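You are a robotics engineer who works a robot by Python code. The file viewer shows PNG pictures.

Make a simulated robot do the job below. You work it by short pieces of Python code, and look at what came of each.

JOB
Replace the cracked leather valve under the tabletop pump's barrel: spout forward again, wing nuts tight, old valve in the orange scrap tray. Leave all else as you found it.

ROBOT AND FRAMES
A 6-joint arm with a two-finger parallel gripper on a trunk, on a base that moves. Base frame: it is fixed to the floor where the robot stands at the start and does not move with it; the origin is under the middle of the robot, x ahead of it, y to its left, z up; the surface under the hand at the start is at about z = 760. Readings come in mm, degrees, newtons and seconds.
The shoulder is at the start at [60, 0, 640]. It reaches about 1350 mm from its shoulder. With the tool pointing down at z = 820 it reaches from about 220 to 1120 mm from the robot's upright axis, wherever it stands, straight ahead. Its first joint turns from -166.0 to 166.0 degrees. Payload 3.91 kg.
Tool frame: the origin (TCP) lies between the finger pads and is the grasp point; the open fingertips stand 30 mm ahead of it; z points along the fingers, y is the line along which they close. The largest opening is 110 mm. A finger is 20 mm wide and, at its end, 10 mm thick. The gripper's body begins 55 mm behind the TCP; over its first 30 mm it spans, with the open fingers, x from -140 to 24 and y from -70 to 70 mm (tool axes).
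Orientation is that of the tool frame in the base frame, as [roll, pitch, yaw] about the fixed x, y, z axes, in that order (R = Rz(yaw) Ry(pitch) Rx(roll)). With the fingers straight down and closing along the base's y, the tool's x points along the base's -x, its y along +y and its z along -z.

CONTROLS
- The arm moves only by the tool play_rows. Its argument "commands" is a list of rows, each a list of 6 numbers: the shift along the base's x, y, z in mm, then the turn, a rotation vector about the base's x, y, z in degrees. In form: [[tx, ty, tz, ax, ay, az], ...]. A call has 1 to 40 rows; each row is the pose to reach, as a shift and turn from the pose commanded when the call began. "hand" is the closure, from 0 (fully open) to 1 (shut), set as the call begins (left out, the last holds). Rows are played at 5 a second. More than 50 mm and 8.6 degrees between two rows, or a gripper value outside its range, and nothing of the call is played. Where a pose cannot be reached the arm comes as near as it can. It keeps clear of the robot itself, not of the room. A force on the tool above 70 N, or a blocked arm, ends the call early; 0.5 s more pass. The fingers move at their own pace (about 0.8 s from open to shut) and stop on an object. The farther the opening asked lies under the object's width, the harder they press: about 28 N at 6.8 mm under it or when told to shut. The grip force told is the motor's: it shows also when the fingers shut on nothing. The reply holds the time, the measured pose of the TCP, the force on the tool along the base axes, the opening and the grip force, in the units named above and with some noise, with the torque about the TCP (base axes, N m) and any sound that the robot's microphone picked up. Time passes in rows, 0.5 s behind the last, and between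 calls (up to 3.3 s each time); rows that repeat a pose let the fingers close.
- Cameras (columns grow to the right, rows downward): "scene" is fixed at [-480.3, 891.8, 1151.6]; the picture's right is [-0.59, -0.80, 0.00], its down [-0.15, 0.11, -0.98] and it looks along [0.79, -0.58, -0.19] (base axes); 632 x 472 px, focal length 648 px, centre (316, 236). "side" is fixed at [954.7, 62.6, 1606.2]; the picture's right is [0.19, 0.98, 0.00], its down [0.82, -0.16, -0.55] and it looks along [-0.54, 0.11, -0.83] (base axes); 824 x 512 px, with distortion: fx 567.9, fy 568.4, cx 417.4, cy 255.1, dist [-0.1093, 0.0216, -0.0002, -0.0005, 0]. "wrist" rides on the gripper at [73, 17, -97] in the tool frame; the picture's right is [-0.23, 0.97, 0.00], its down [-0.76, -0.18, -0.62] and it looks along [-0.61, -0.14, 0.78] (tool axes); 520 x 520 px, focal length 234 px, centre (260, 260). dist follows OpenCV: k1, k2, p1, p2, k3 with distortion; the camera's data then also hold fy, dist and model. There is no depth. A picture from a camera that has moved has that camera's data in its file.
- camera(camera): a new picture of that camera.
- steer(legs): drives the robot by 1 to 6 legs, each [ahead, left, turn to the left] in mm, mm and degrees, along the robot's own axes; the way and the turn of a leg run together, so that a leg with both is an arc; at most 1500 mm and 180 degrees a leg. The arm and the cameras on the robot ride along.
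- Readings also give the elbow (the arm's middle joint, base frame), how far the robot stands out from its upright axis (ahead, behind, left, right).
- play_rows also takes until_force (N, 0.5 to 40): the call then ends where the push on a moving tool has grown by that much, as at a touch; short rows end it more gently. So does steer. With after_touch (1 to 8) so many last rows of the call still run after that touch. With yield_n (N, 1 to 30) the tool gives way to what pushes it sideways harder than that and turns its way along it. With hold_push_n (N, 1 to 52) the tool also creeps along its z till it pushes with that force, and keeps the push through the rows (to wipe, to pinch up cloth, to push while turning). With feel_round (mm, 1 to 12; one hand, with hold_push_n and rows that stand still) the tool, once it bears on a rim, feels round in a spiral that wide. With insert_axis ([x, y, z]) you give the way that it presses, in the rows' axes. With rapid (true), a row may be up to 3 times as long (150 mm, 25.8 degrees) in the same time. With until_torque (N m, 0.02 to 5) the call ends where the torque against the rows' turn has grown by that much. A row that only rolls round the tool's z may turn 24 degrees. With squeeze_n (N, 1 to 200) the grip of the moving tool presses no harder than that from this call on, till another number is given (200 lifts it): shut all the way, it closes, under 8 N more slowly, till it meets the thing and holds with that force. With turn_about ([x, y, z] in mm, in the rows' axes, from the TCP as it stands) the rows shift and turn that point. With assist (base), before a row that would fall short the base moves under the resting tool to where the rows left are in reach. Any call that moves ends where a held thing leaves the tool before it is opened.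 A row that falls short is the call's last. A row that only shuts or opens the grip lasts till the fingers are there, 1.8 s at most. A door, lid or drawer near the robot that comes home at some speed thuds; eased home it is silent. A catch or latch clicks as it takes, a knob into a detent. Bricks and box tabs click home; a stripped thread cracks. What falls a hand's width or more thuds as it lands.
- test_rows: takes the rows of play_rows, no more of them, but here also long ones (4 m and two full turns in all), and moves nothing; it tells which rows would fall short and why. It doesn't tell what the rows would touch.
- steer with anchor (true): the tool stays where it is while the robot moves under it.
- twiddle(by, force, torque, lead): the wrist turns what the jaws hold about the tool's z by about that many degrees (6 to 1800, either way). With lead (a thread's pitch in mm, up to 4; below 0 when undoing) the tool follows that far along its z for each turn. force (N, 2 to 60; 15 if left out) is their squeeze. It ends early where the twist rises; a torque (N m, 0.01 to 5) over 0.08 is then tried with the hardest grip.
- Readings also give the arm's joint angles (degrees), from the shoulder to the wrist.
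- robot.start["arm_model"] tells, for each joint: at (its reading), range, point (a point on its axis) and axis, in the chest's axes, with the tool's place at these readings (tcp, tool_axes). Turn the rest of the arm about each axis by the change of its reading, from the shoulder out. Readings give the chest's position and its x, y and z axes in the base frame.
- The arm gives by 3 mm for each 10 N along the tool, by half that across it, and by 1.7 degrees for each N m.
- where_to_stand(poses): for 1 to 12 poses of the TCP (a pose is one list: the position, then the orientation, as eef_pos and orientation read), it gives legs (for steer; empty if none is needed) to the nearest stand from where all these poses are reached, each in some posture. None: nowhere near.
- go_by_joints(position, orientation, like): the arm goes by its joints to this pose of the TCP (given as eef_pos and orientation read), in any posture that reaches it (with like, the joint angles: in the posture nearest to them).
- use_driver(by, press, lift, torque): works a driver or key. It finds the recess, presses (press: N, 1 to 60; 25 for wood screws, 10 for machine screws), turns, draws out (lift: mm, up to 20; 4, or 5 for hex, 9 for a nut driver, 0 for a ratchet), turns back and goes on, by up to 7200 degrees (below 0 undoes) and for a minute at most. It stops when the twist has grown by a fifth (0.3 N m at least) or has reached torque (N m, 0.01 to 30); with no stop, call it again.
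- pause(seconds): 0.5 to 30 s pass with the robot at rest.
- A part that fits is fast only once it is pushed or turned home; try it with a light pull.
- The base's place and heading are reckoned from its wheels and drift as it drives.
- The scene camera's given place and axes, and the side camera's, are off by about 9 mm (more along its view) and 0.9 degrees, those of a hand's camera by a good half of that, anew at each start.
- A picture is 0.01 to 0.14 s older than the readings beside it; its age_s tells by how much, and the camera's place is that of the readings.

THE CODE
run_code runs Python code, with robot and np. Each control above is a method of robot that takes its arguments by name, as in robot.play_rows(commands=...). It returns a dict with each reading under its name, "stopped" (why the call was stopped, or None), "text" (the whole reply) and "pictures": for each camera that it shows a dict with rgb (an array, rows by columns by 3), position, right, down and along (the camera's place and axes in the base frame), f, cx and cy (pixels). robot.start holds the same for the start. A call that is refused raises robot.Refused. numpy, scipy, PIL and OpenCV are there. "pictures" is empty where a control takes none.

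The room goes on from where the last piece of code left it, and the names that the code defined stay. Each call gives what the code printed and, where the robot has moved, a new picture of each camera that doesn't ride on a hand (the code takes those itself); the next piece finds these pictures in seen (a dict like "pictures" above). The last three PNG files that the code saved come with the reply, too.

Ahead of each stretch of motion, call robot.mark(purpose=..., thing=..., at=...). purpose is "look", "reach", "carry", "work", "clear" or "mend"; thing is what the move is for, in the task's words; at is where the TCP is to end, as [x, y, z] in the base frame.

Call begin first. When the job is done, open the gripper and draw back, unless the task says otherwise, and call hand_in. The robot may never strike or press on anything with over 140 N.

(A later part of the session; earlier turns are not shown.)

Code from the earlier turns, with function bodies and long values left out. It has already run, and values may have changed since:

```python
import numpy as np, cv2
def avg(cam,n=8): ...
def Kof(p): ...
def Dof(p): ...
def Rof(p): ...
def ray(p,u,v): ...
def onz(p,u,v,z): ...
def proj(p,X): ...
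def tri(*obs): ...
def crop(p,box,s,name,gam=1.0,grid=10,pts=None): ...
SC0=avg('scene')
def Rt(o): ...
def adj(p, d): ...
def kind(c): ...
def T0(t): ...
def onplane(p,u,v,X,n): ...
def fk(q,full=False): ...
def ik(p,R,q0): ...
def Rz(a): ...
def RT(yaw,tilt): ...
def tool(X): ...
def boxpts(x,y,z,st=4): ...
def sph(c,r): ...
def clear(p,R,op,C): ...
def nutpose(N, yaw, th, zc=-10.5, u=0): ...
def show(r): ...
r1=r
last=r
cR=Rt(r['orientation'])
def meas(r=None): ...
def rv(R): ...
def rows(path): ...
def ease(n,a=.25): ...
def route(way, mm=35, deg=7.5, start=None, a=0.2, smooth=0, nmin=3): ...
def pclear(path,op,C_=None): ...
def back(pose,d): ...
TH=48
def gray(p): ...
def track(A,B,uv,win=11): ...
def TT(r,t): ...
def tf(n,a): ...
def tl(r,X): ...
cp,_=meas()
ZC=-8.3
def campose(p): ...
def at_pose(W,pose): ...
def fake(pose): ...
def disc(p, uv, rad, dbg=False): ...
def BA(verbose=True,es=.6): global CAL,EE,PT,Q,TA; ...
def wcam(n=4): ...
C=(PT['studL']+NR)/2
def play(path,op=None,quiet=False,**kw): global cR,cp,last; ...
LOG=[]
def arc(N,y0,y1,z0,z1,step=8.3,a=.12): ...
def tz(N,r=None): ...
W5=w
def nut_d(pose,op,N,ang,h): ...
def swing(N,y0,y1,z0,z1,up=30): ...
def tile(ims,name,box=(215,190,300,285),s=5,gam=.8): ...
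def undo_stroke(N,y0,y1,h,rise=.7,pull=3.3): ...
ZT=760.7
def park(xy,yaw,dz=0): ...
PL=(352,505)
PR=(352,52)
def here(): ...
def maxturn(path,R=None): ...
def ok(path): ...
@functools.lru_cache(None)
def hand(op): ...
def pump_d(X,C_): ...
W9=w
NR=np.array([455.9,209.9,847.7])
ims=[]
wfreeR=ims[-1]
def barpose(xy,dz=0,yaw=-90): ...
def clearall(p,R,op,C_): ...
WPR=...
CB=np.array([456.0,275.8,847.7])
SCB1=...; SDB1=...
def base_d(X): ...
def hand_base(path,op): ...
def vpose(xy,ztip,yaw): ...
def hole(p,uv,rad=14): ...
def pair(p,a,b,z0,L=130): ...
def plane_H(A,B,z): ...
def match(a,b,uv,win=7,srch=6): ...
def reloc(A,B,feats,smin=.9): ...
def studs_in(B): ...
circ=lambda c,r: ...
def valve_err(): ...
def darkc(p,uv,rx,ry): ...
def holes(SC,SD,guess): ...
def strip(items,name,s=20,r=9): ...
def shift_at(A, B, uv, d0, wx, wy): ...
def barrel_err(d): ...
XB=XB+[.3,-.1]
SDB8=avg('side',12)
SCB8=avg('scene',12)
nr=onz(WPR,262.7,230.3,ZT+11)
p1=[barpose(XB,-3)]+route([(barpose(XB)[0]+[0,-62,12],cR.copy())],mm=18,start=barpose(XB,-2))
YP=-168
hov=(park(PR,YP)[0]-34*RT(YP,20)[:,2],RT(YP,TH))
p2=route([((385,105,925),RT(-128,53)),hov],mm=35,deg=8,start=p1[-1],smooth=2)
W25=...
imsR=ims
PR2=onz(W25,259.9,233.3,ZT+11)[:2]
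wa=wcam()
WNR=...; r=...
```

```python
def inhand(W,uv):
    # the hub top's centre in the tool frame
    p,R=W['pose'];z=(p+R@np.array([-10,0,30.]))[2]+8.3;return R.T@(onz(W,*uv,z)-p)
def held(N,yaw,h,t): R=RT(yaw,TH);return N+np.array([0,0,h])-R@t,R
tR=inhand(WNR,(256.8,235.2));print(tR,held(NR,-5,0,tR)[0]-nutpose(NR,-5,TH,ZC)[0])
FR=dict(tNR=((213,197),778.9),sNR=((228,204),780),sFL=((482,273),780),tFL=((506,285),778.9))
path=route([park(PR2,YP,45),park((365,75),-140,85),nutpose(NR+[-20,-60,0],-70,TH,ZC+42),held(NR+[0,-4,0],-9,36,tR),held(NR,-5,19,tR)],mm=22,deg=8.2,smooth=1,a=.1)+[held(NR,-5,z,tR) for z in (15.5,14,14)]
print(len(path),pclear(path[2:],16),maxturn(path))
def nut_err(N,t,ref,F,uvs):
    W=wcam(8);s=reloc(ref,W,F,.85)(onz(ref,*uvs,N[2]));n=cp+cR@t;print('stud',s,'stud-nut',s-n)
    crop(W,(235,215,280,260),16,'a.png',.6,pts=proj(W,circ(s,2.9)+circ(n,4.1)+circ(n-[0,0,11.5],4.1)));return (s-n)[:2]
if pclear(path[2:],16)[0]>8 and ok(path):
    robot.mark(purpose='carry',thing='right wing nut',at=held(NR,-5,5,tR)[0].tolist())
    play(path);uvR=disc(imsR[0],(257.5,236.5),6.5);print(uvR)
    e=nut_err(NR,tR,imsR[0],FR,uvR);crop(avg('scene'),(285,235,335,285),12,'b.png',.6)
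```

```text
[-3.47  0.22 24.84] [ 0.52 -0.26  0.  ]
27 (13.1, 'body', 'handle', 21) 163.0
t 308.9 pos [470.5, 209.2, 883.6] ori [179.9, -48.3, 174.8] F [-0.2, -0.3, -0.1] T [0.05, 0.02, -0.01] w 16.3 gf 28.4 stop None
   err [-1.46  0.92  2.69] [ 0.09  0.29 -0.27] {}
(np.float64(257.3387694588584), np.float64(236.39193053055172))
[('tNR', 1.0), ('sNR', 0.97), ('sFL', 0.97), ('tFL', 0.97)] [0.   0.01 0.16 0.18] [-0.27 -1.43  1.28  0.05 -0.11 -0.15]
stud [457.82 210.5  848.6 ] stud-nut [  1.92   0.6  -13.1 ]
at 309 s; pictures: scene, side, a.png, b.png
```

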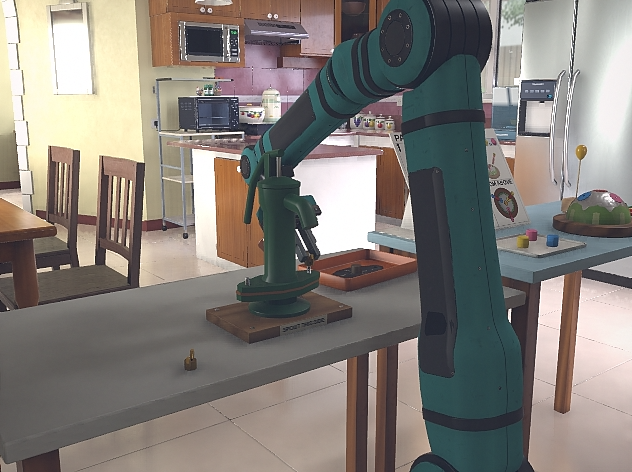

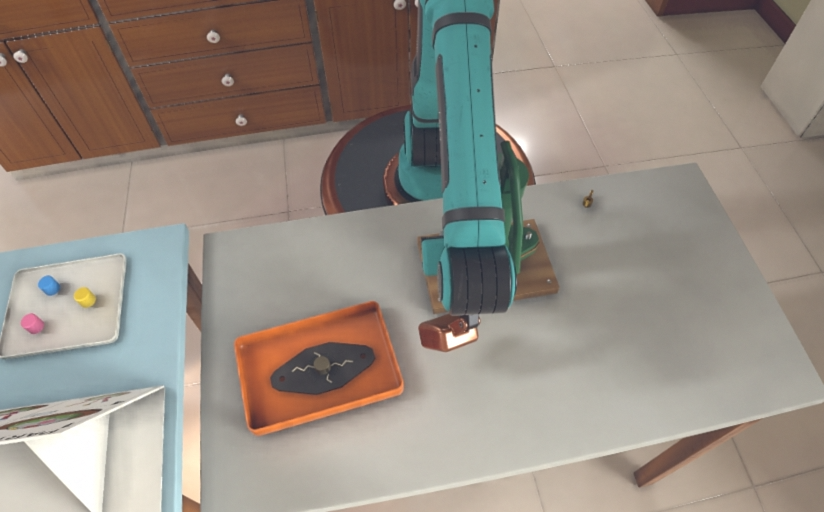

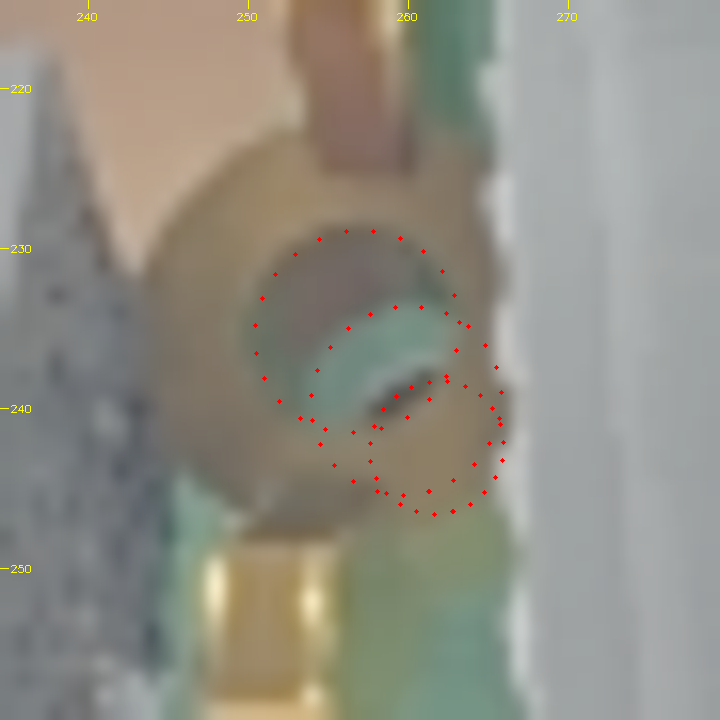

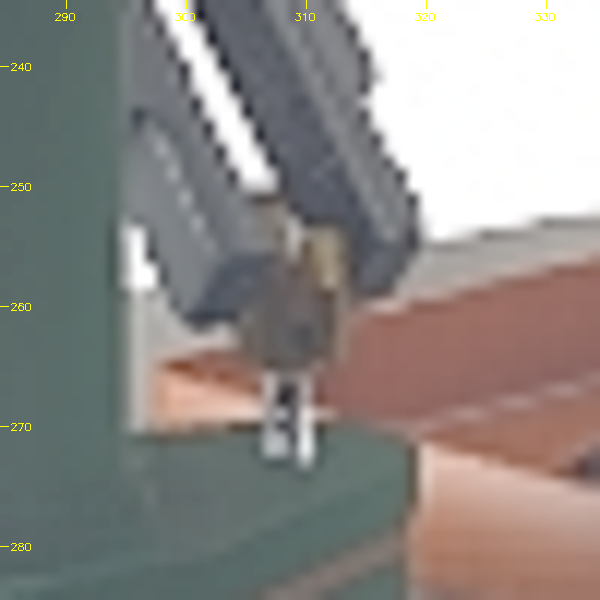

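```python
NRc=NR+[1.6,.5,0]
play([held(NRc,-5,13.5,tR)]*3);e=nut_err(NRc,tR,imsR[0],FR,uvR)
if np.linalg.norm(e)<.9:
    NRc[:2]+=.6*e
    r=play([held(NRc,-5,z,tR) for z in (12,10.5,9,8,8)]);e=nut_err(NRc,tR,imsR[0],FR,uvR)
crop(avg('scene'),(285,235,335,285),12,'b.png',.6)
```

```text
t 309.6 pos [471.0, 209.2, 883.4] ori [179.9, -48.3, 174.7] F [0.3, 0.3, -0.2] T [-0.01, -0.03, -0.02] w 16.3 gf 27.7 stop None
   err [-2.56  0.42  2.99] [ 0.09  0.29 -0.37] {'mean force': [-0.08, -0.32, -0.02]}
[('tNR', 0.99), ('sNR', 0.98), ('sFL', 0.98), ('tFL', 0.99)] [0.09 0.09 0.09 0.09] [-0.09 -1.39  2.02  0.07 -0.15 -0.08]
stud [457.95 210.52 849.32] stud-nut [  0.45   0.12 -11.88]
t 310.7 pos [473.0, 209.6, 876.7] ori [179.9, -48.4, 174.7] F [-1.1, 0.2, -0.7] T [-0.01, 0.02, 0.01] w 15.9 gf 28.1 stop None
   err [-0.83  0.75  1.79] [ 0.1   0.39 -0.37] {}
[('tNR', 0.99), ('sNR', 0.99), ('sFL', 0.97), ('tFL', 0.98)] [0.   0.01 0.09 0.09] [-0.5  -1.49  1.53  0.06 -0.09 -0.04]
stud [457.97 210.66 848.8 ] stud-nut [ 0.2   0.19 -6.9 ]
at 311 s; pictures: scene, side, a.png, b.png
```

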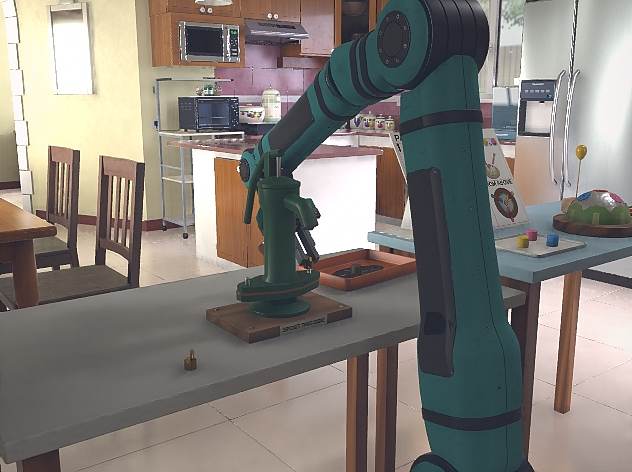

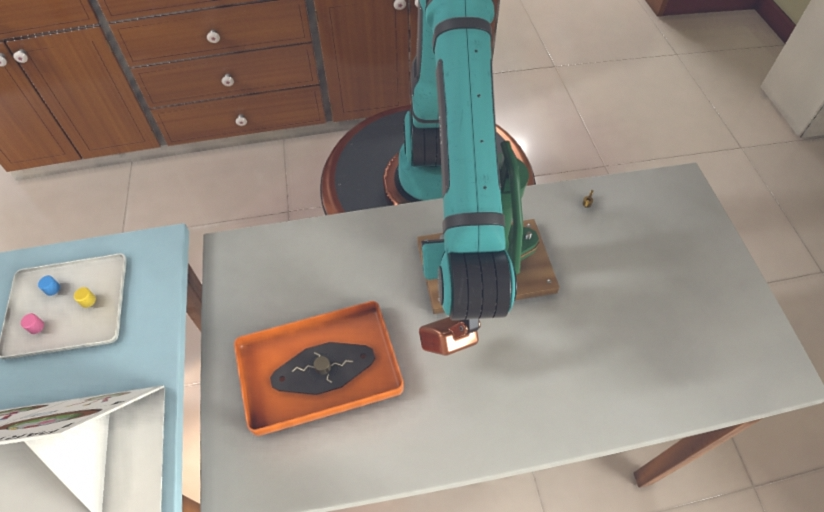

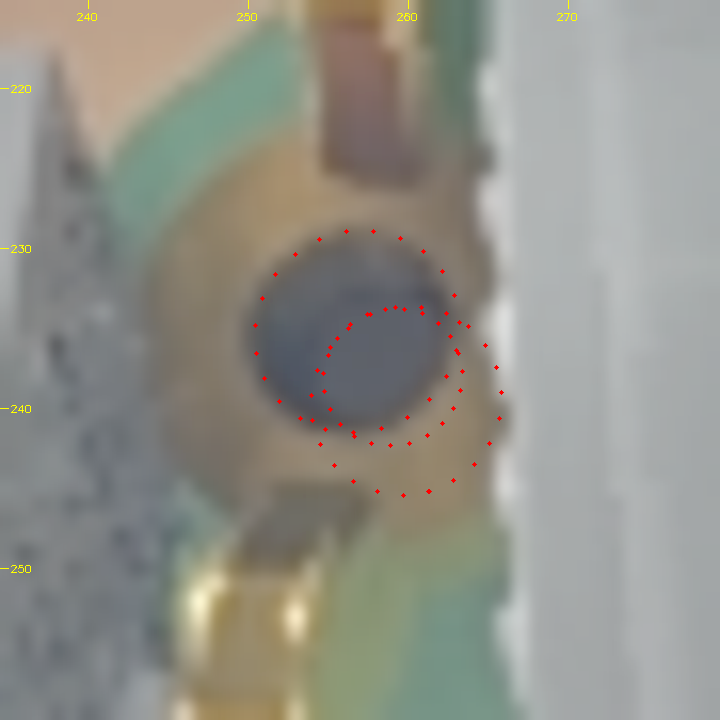

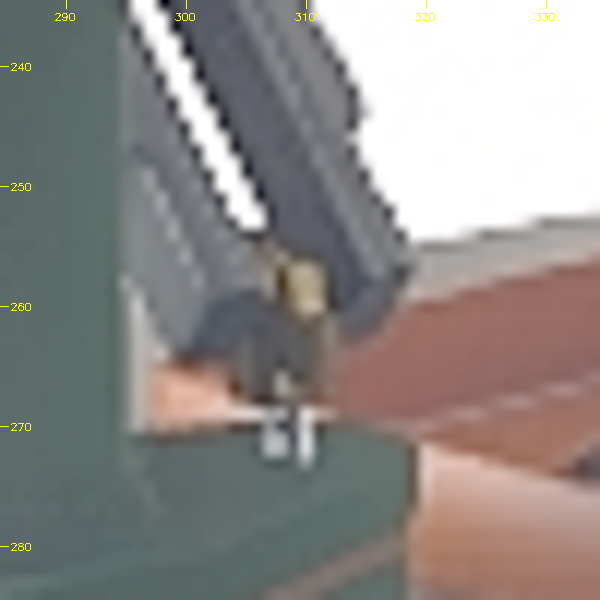

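```python
robot.mark(purpose='work',thing='right wing nut',at=held(NR,-169,4,tR)[0].tolist())
r=play([held(NRc,-5,z,tR) for z in (6.5,5,4.5,4.5)]);wa=wcam();hh=4.5
if r['contact_force'][2]<1.2:
    hh=3.3;r=play([held(NRc,-5,hh,tR)]*3)
if 1.2<r['contact_force'][2]<10:
    n=23;path=[held(NRc+(NR-NRc)*min(1,1.5*s),-5-164*s,hh-.7*s,tR) for s in ease(n,.14)]
    r=play(path);print(tz(NR))
wb=wcam();tile([wa,wb],'a.png',s=6);crop(avg('scene'),(285,235,335,285),12,'b.png',.6)
```

```text
t 311.6 pos [472.6, 209.8, 874.8] ori [-180.0, -48.4, 174.7] F [-2.8, -0.8, 2.7] T [-0.01, 0.05, 0.01] w 15.9 gf 27.7 stop None
   err [-1.23  0.95  3.39] [ 0.04  0.4  -0.3 ] {}
t 316.8 pos [437.4, 207.4, 874.1] ori [179.8, -47.8, 11.2] F [-2.3, -0.9, -0.2] T [-0.11, -0.06, -0.01] w 15.8 gf 28.4 stop None
   err [-2.62  0.37  3.39] [-0.17  0.17  0.05] {}
-0.002
at 317 s; pictures: scene, side, a.png, b.png
```

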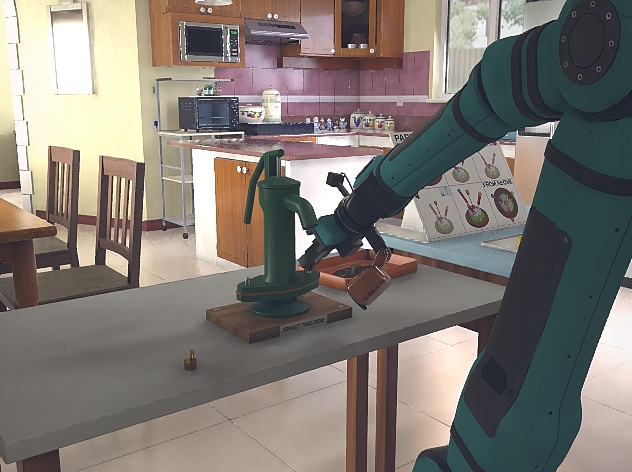

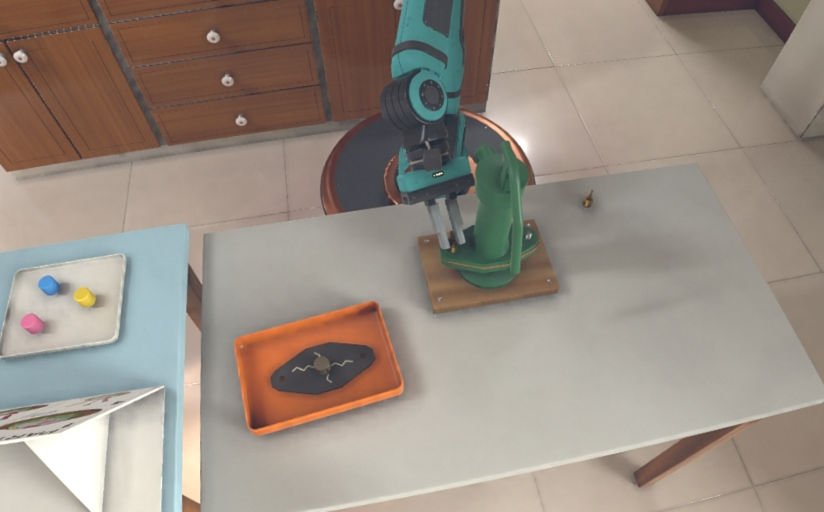

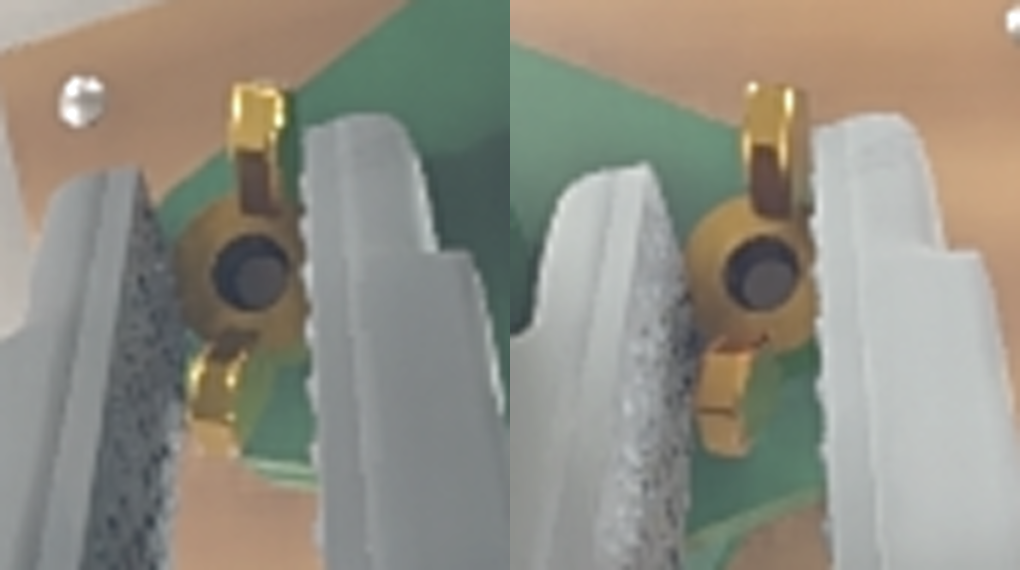

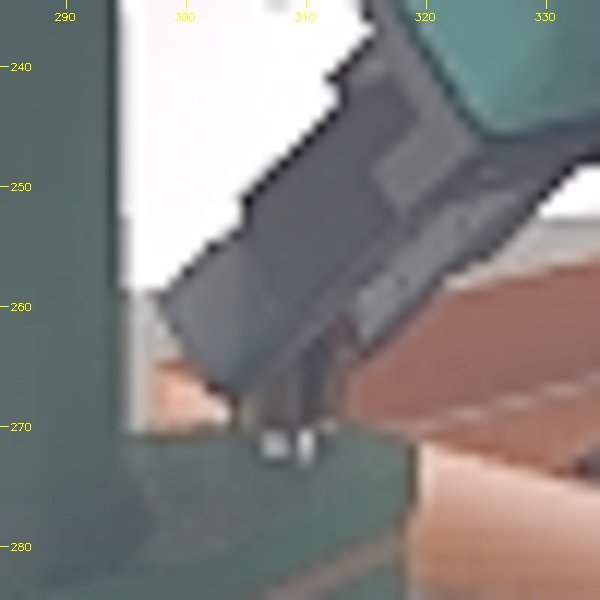

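```python
r=play([held(NR,-169,z,tR) for z in (5.2,6.5,6.5,6.5)]);wc=wcam();tile([wb,wc],'a.png',s=6)
```

```text
t 317.6 pos [437.5, 207.3, 874.2] ori [179.9, -47.6, 11.2] F [-2.2, -0.7, -6.5] T [-0.1, 0.04, 0.03] w 15.8 gf 28.3 stop None
   err [-2.52  0.27  0.79] [-0.14  0.38  0.13] {'mean force': [-3.29, -1.21, -5.85]}
at 318 s; pictures: scene, side, a.png
```

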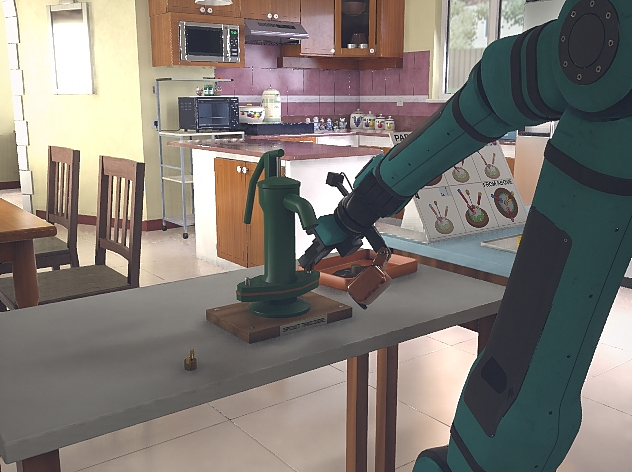

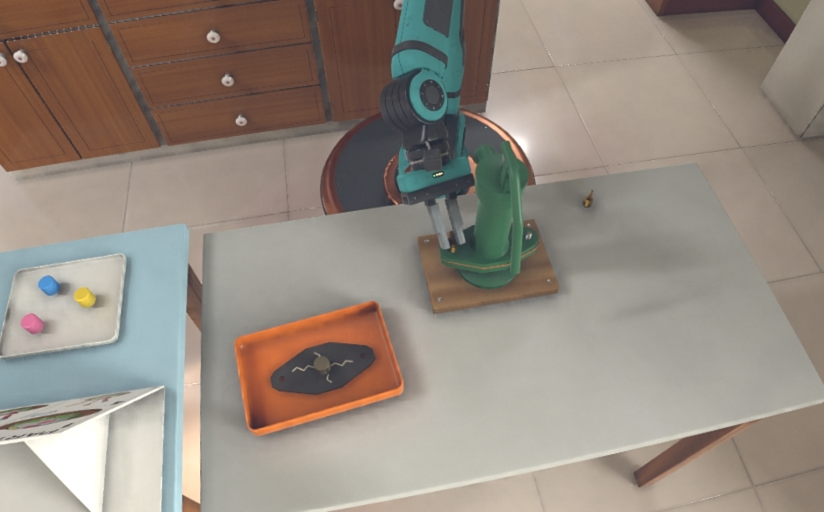

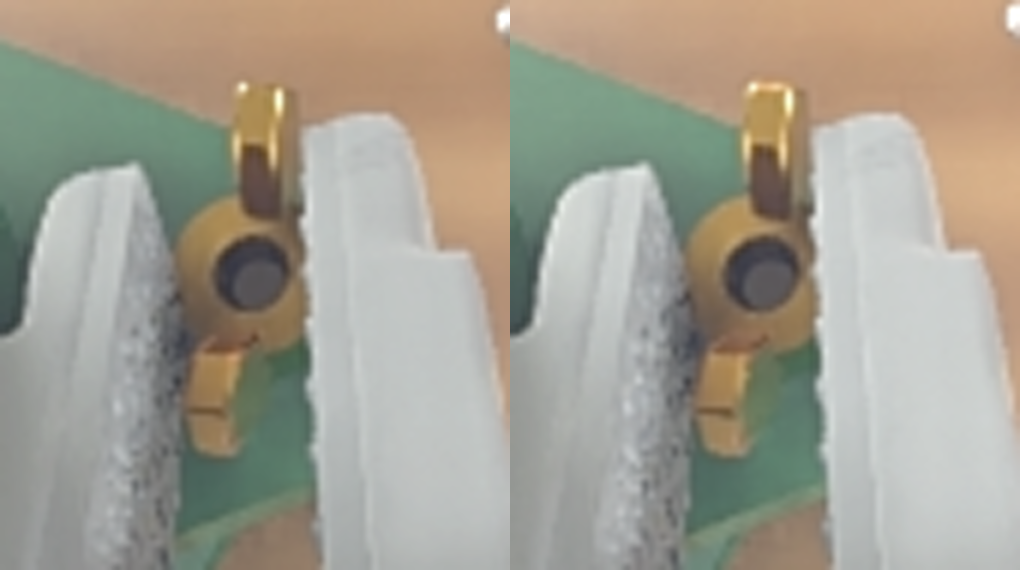

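```python
NR=np.array([456.2,210.0,847.7])
def run_down(N,y0,y1,h,n,first_up=0):
    ims=[]
    for k in range(n):
        r=play(swing(N,y1,y0,ZC+h+(first_up if k==0 else 0),ZC+h),op=34,quiet=True)
        if r['stopped'] or np.linalg.norm(r['contact_force'])>4: show(r);break
        r=play([here()]+arc(N,y0,y1,ZC+h,ZC+h-.62),op=0,until_torque=.35);print('   tz',tz(N));ims.append(wcam());h=max(h-.6,.3)
        if r['stopped'] or not 15.2<r['grip_width']<17.4 or np.linalg.norm(r['contact_force'])>16 or tz(N)>.16: print('halt');break
    return h,ims
h,ims=run_down(NR,-4,-169,4.2,4,1.5);print(h,len(ims))
tile(ims,'a.png',s=4);crop(avg('scene'),(285,235,335,285),12,'b.png',.6)
```

```text
t 329.9 pos [440.3, 209.1, 871.3] ori [179.8, -48.0, 11.1] F [4.9, 0.8, -0.1] T [0.04, -0.04, -0.01] w 16.8 gf 27.6 stop None
   err [-0.58  2.08  0.81] [-0.13 -0.03 -0.05] {}
   tz -0.008
t 342.5 pos [439.1, 208.1, 872.5] ori [-179.9, -47.8, 10.7] F [-3.9, -0.8, 0.6] T [-0.03, 0.03, 0.07] w 16.1 gf 27.7 stop None
   err [-1.78  1.08  2.61] [ 0.03  0.21 -0.23] {}
   tz 0.071
t 353.5 pos [439.5, 208.0, 872.3] ori [-179.8, -48.2, 10.7] F [-2.5, 1.1, 3.3] T [0.06, -0.01, 0.03] w 16.1 gf 28.3 stop None
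   err [-1.38  0.98  3.01] [ 0.17 -0.17 -0.15] {}
   tz 0.006
t 365.3 pos [440.8, 208.9, 870.5] ori [180.0, -48.1, 10.8] F [2.4, 1.8, 0.2] T [-0.05, 0.04, 0.06] w 16.1 gf 28.3 stop None
   err [-0.08  1.88  1.81] [ 0.02 -0.1  -0.2 ] {}
   tz 0.04
1.7999999999999998 4
at 365 s; pictures: scene, side, a.png, b.png
```

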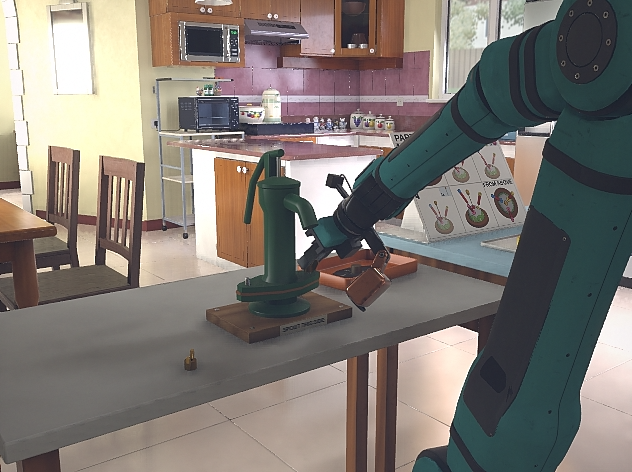

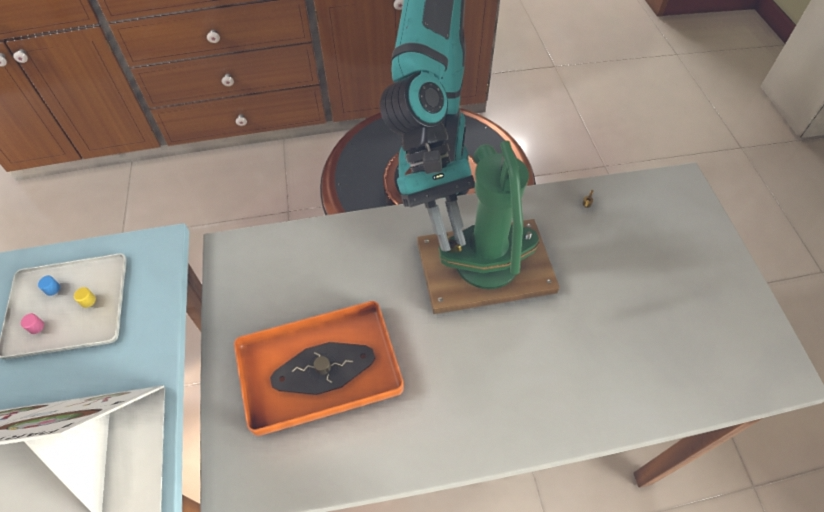

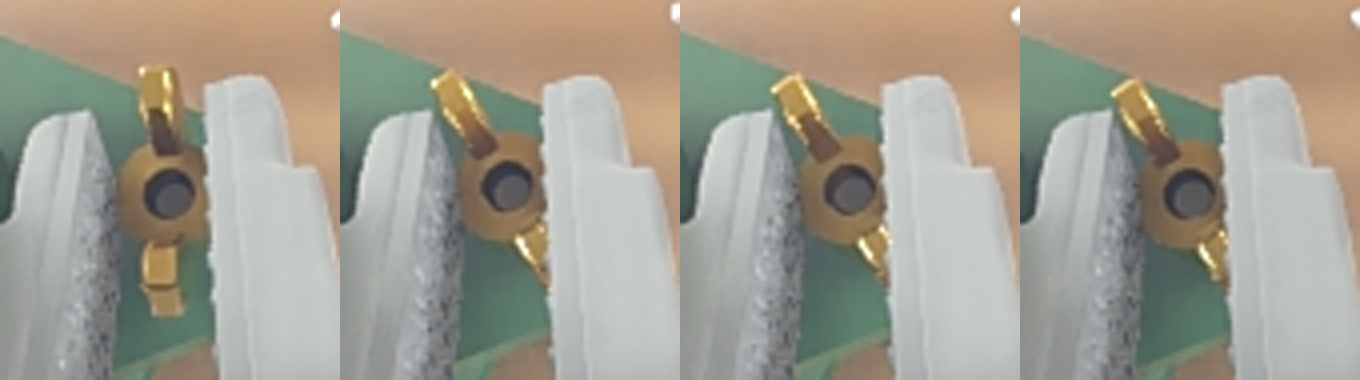

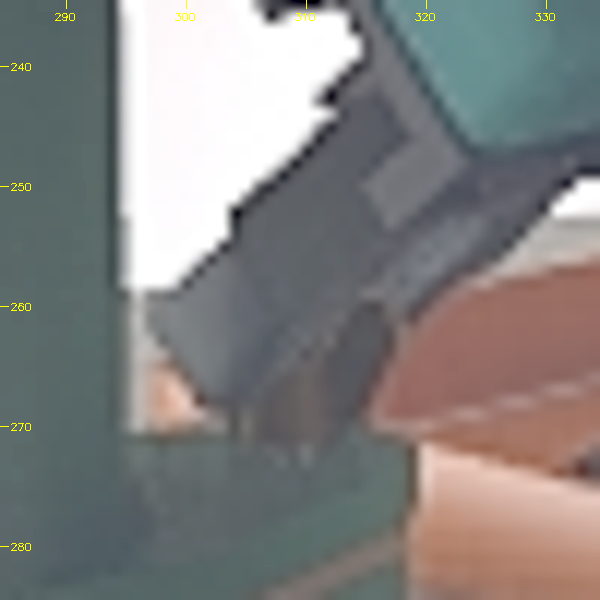

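```python
h,ims=run_down(NR,-4,-169,h,3);print(h,len(ims))
tile(ims,'a.png',s=5);crop(avg('scene'),(285,235,335,285),12,'b.png',.6)
```

```text
t 376.2 pos [438.8, 208.0, 870.9] ori [-179.9, -47.8, 11.4] F [-2.7, 1.8, 0.5] T [0.03, -0.04, 0.04] w 16.0 gf 28.0 stop None
   err [-2.08  0.98  2.81] [0.03 0.21 0.47] {}
   tz 0.004
t 387.2 pos [438.8, 208.3, 869.3] ori [-179.8, -47.7, 11.2] F [-3.3, -0.8, 0.2] T [-0.06, 0.02, 0.01] w 15.9 gf 27.6 stop None
   err [-2.08  1.28  1.81] [0.07 0.32 0.35] {}
   tz 0.012
t 398.0 pos [440.5, 208.4, 868.1] ori [-180.0, -47.9, 11.1] F [2.3, -1.4, 0.1] T [0.0, -0.03, 0.03] w 16.2 gf 28.2 stop None
   err [-0.38  1.38  1.21] [-0.02  0.1   0.1 ] {}
   tz 0.058
0.3 3
at 398 s; pictures: scene, side, a.png, b.png
```

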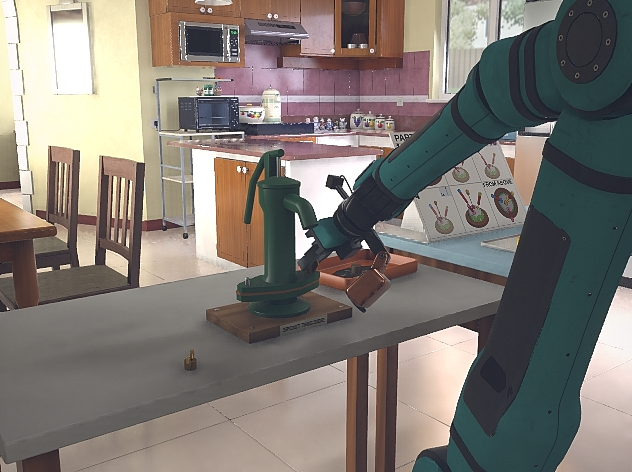

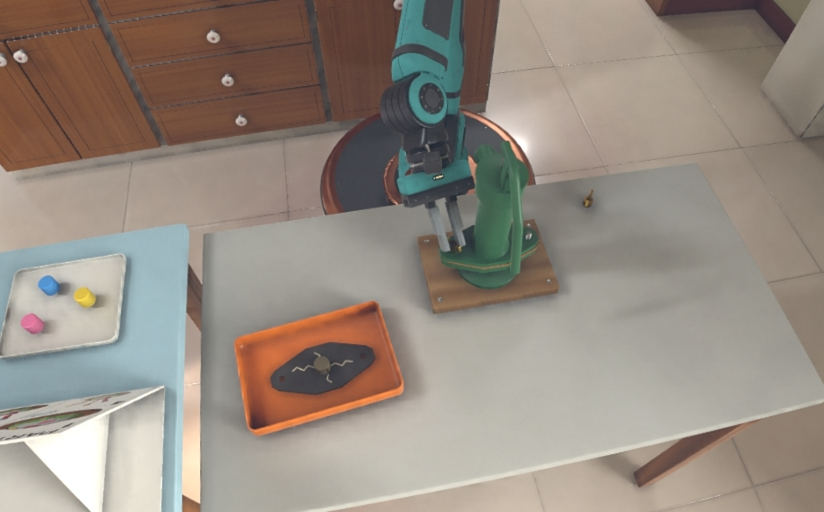

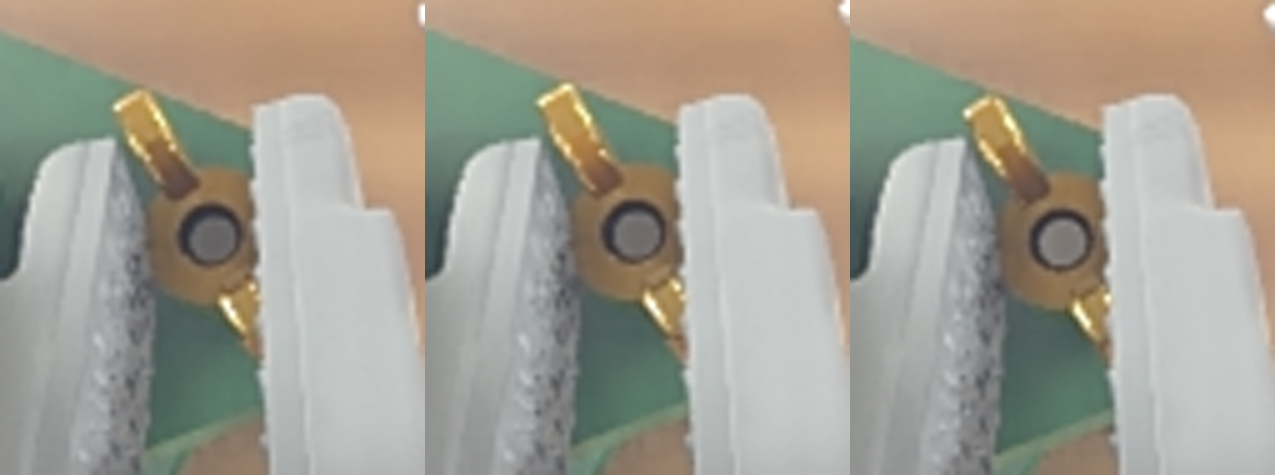

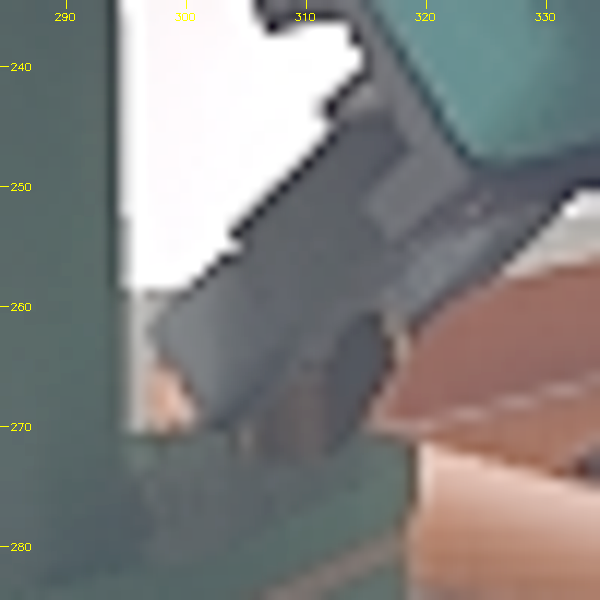

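```python
OFF=np.median([np.array(l[1])-l[0][0] for l in LOG[-70:]],0);print(OFF)
def play(path,op=None,quiet=False,**kw):
    global cp,cR,last
    if op is not None: kw['hand']=float(np.clip(1-op/110,0,1))
    r=robot.play_rows(commands=rows(path),**kw);last=r
    if r['stopped']: cp,cR=meas(r);cp=cp-OFF
    else: cp,cR=np.array(path[-1][0],float),path[-1][1]
    p,R=meas(r);LOG.append(((cp,cR),r['eef_pos'],r['orientation'],r['contact_force'],r['wrist_torque']))
    if not quiet or r['stopped']:
        show(r);print('   err',p-cp-OFF,rv(R@cR.T),{k:r[k] for k in r if k not in r1 and not k.startswith('joints allow')})
    return r
def yaw_of(R): return np.degrees(np.arctan2(-R[0,1],R[1,1]))
r=play(swing(NR,-169,-4,ZC+.2,ZC+.3),op=34);wa=wcam()
if not r['stopped'] and np.linalg.norm(r['contact_force'])<4:
    r=play([here()]+arc(NR,-4,-150,ZC+.3,ZC-.1,4.3,.05),op=0,until_torque=.3);print(r['text']);print('tz',tz(NR),'yaw',yaw_of(cR))
wb=wcam();tile([wa,wb,W9],'a.png',s=5)
```

```text
[-1.2   1.05  2.55]
t 403.6 pos [469.4, 211.6, 868.8] ori [179.8, -47.9, 176.2] F [0.3, 0.6, 0.8] T [-0.01, 0.01, -0.01] w 34.0 gf 0.0 stop None
   err [-1.17  1.64 -0.95] [ 0.13 -0.11  0.05] {}
t 411.9 pos [441.2, 203.4, 867.5] ori [-179.7, -48.0, 30.4] F [2.8, 2.0, -0.2] T [0.02, -0.02, 0.25] w 16.1 gf 28.1 stop None
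   err [-0.29  0.15 -1.85] [0.17 0.1  0.62] {}
time: 411.9
eef_pos: [441.2, 203.4, 867.5]
orientation: [-179.7, -48.0, 30.4]
contact_force: [2.8, 2.0, -0.2]
wrist_torque: [0.02, -0.02, 0.25]
grip_width: 16.1
gripper_force: 28.1
joint angles: [26.4, -20.5, 0.0, 137.3, 56.4, 48.5, 89.4]
elbow: [-146.9, 350.0, 1210.7]
joints allow a turn about the tool's z of: [80.0, -260.0]
robot x, y, heading: [-58.2, 278.9, 0.1]
stands out: [535.0, 305.0, 305.0, 305.0]
chest position: [1.2, 279.3, 640.1]
chest axes: [[1.0, 0.0002, -0.0015], [-0.0002, 1.0, -0.0001], [0.0015, 0.0001, 1.0]]
tz 0.245 yaw -150.0
at 412 s; pictures: scene, side, a.png
```

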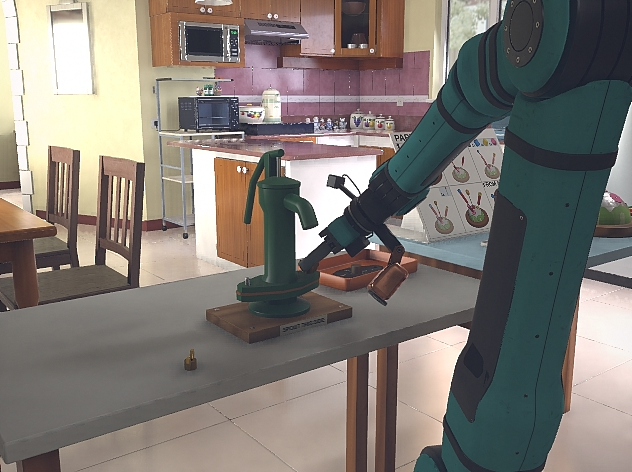

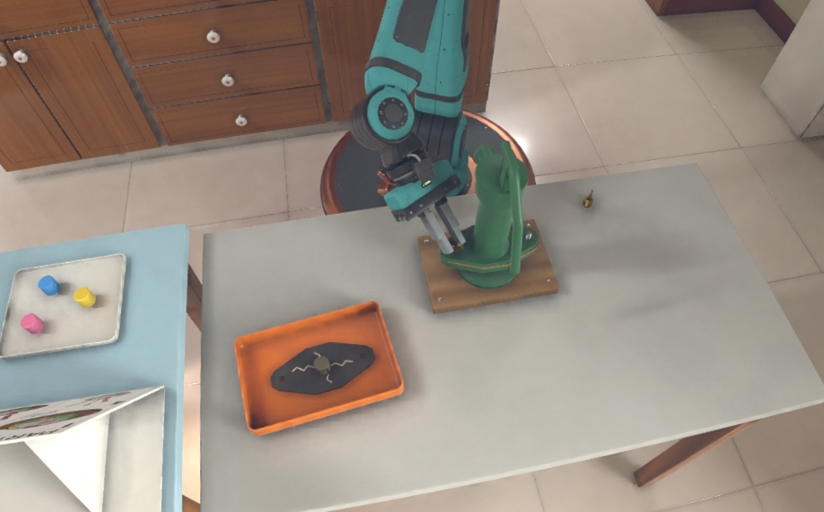

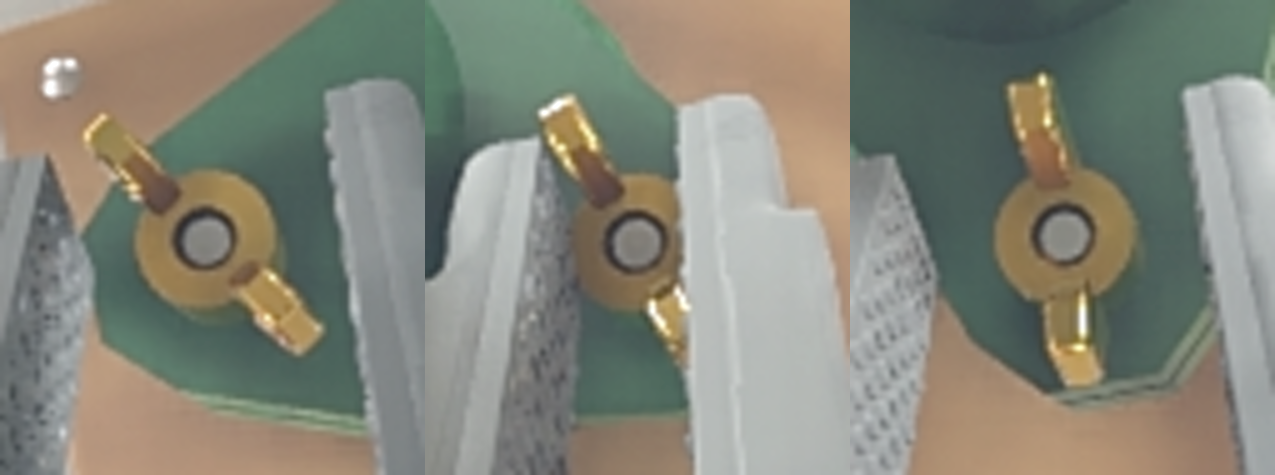

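```python
for y0,y1 in ((-150,-160),(-160,-169)):
    r=play([nutpose(NR,y,TH,ZC-.1) for y in np.linspace(y0,y1,5)[1:]],until_torque=.3);print('tz',tz(NR),'yaw',yaw_of(cR))
    if r['stopped'] or tz(NR)>.5: break
wc=wcam();tile([wb,wc],'a.png',s=6)
```

```text
t 413.2 pos [440.7, 205.9, 867.8] ori [-179.5, -47.9, 20.3] F [2.3, 2.2, -2.0] T [0.08, 0.06, 0.41] w 16.1 gf 27.8 stop None
   err [ 0.36  0.19 -1.55] [0.28 0.21 0.67] {}
tz 0.39 yaw -160.0
t 414.5 pos [441.0, 208.1, 868.7] ori [-179.4, -47.8, 11.6] F [2.3, -4.3, 1.0] T [0.1, 0.0, 0.54] w 16.0 gf 28.0 stop None
   err [ 1.31  0.03 -0.65] [0.36 0.27 1.05] {}
tz 0.613 yaw -169.0
at 415 s; pictures: scene, side, a.png
```

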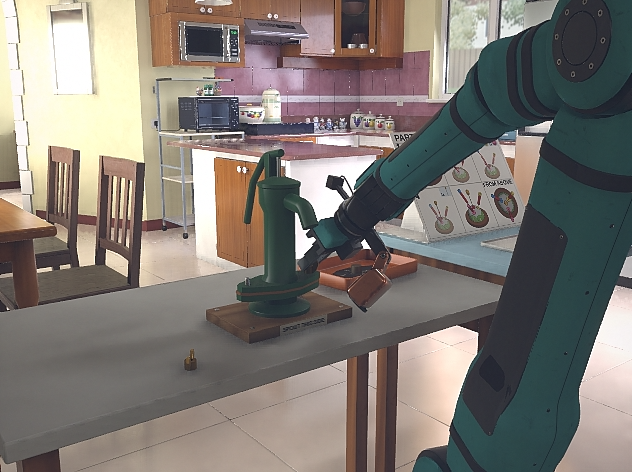

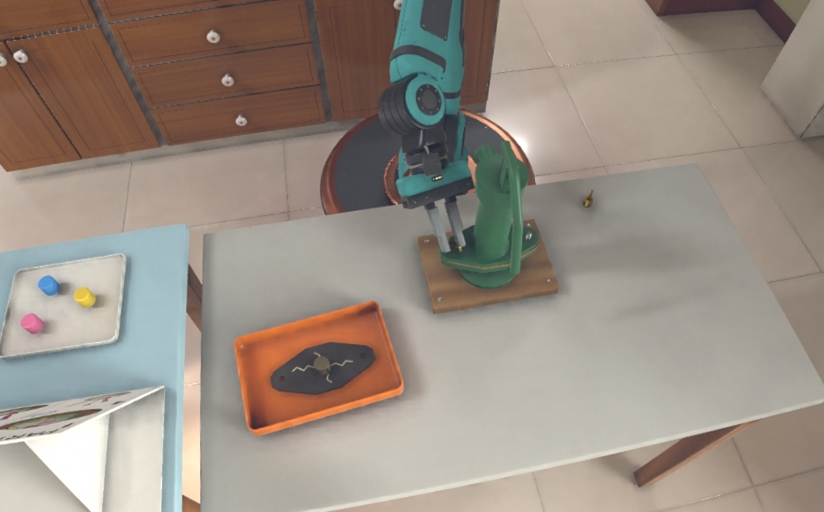

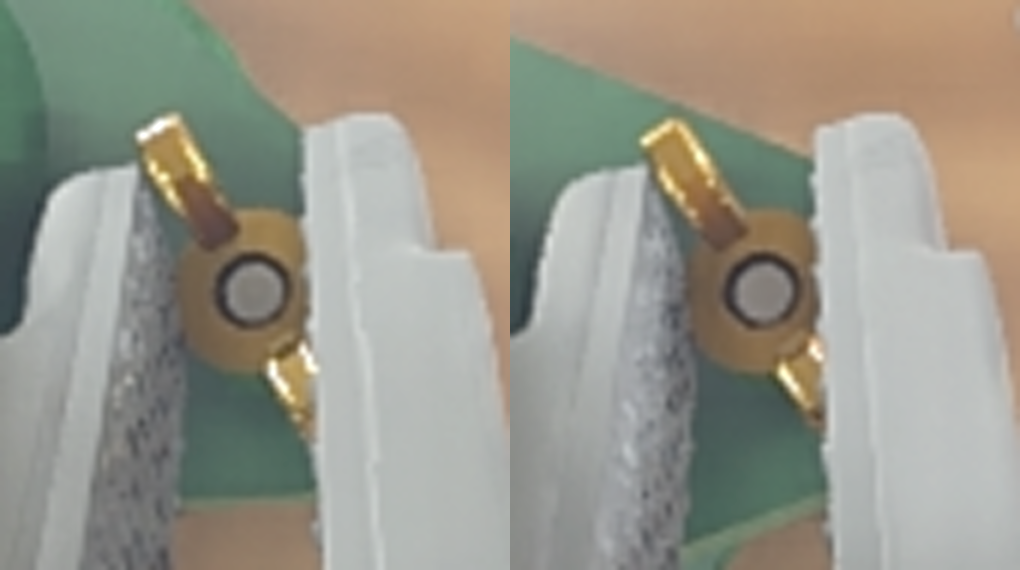

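```python
for y in (145,150,155): print(y,clear(*park(PL,y),36,C))
YP=152;hov=(park(PL,YP)[0]-34*RT(YP,20)[:,2],RT(YP,TH))
a0=nutpose(NR,-165,TH,ZC);a0=(a0[0]-36*RT(-160,25)[:,2],a0[1])
p1=[here(),(cp-4*RT(-165,25)[:,2],RT(-168,TH))]
p1+=route([a0,((400,135,970),RT(-125,38)),((345,140,1060),RT(-65,18)),((320,250,1085),RT(-10,3))],mm=30,deg=8.2,smooth=1,start=p1[-1],a=.12)
p2=route([((330,440,1020),RT(65,15)),((330,500,920),RT(128,36)),hov],mm=40,deg=8.2,start=p1[-1],smooth=2.5,a=.14)
print(len(p1),len(p2),[clear(*x,34,CB)[0][0] for x in p1],pclear(p2,36,CB),maxturn(p1),maxturn(p2,p1[-1][1]),[round(float(nut_d(q,34,NR,-146,0)),1) for q in p1[:6]])
if pclear(p1[2:],34,CB)[0]>7 and pclear(p2,36,CB)[0]>15 and ok(p1):
    robot.mark(purpose='clear',thing='right wing nut',at=p1[-1][0].tolist())
    play(p1,op=34);W26=wcam()
    if ok(p2):
        robot.mark(purpose='reach',thing='left wing nut',at=park(PL,YP)[0].tolist())
        play(p2);W27=wcam(8)
        crop(W27,(210,180,310,280),8,'a.png',.9,pts=proj(W27,circ(np.array([*PL,ZT+11]),9)))
        tile([SC0,avg('scene')],'b.png',(230,245,325,305),7,.6);crop(W5,(0,0,520,400),2,'c.png',.8,grid=20)
```

```text
145 [(2.7, 'fing', 'table'), (9.6, 'cop', 'table'), (49.9, 'body', 'table')]
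150 [(2.7, 'fing', 'table'), (20.1, 'cop', 'table'), (49.9, 'body', 'table')]
155 [(2.7, 'fing', 'table'), (30.0, 'cop', 'table'), (49.9, 'body', 'table')]
25 23 [4.6, 5.8, 9.2, 14.5, 25.7, 40.3, 56.1, 70.2, 81.9, 89.9, 92.4, 93.2, 92.2, 93.3, 96.0, 100.8, 103.6, 100.7, 92.3, 86.6, 80.6, 77.5, 78.1, 80.6, 82.4] (34.6, 'fing', 'table', 22) 160.6146137840005 163.38026672794402 [6.4, 6.4, 7.7, 13.6, 26.4, 40.9]
t 420.7 pos [318.5, 252.1, 1086.9] ori [180.0, -3.1, 170.0] F [0.2, -0.5, 0.0] T [0.0, -0.02, 0.0] w 34.1 gf 0.1 stop None
   err [-0.3   1.05 -0.65] [ 0.02  0.1  -0.  ] {}
t 426.3 pos [325.5, 519.0, 826.8] ori [179.9, -47.9, -28.0] F [0.1, -0.8, -0.1] T [-0.02, 0.01, 0.04] w 34.1 gf 0.1 stop None
   err [-1.26  0.17  1.4 ] [-0.01  0.12 -0.07] {}
at 426 s; pictures: scene, side, a.png, b.png, c.png
```

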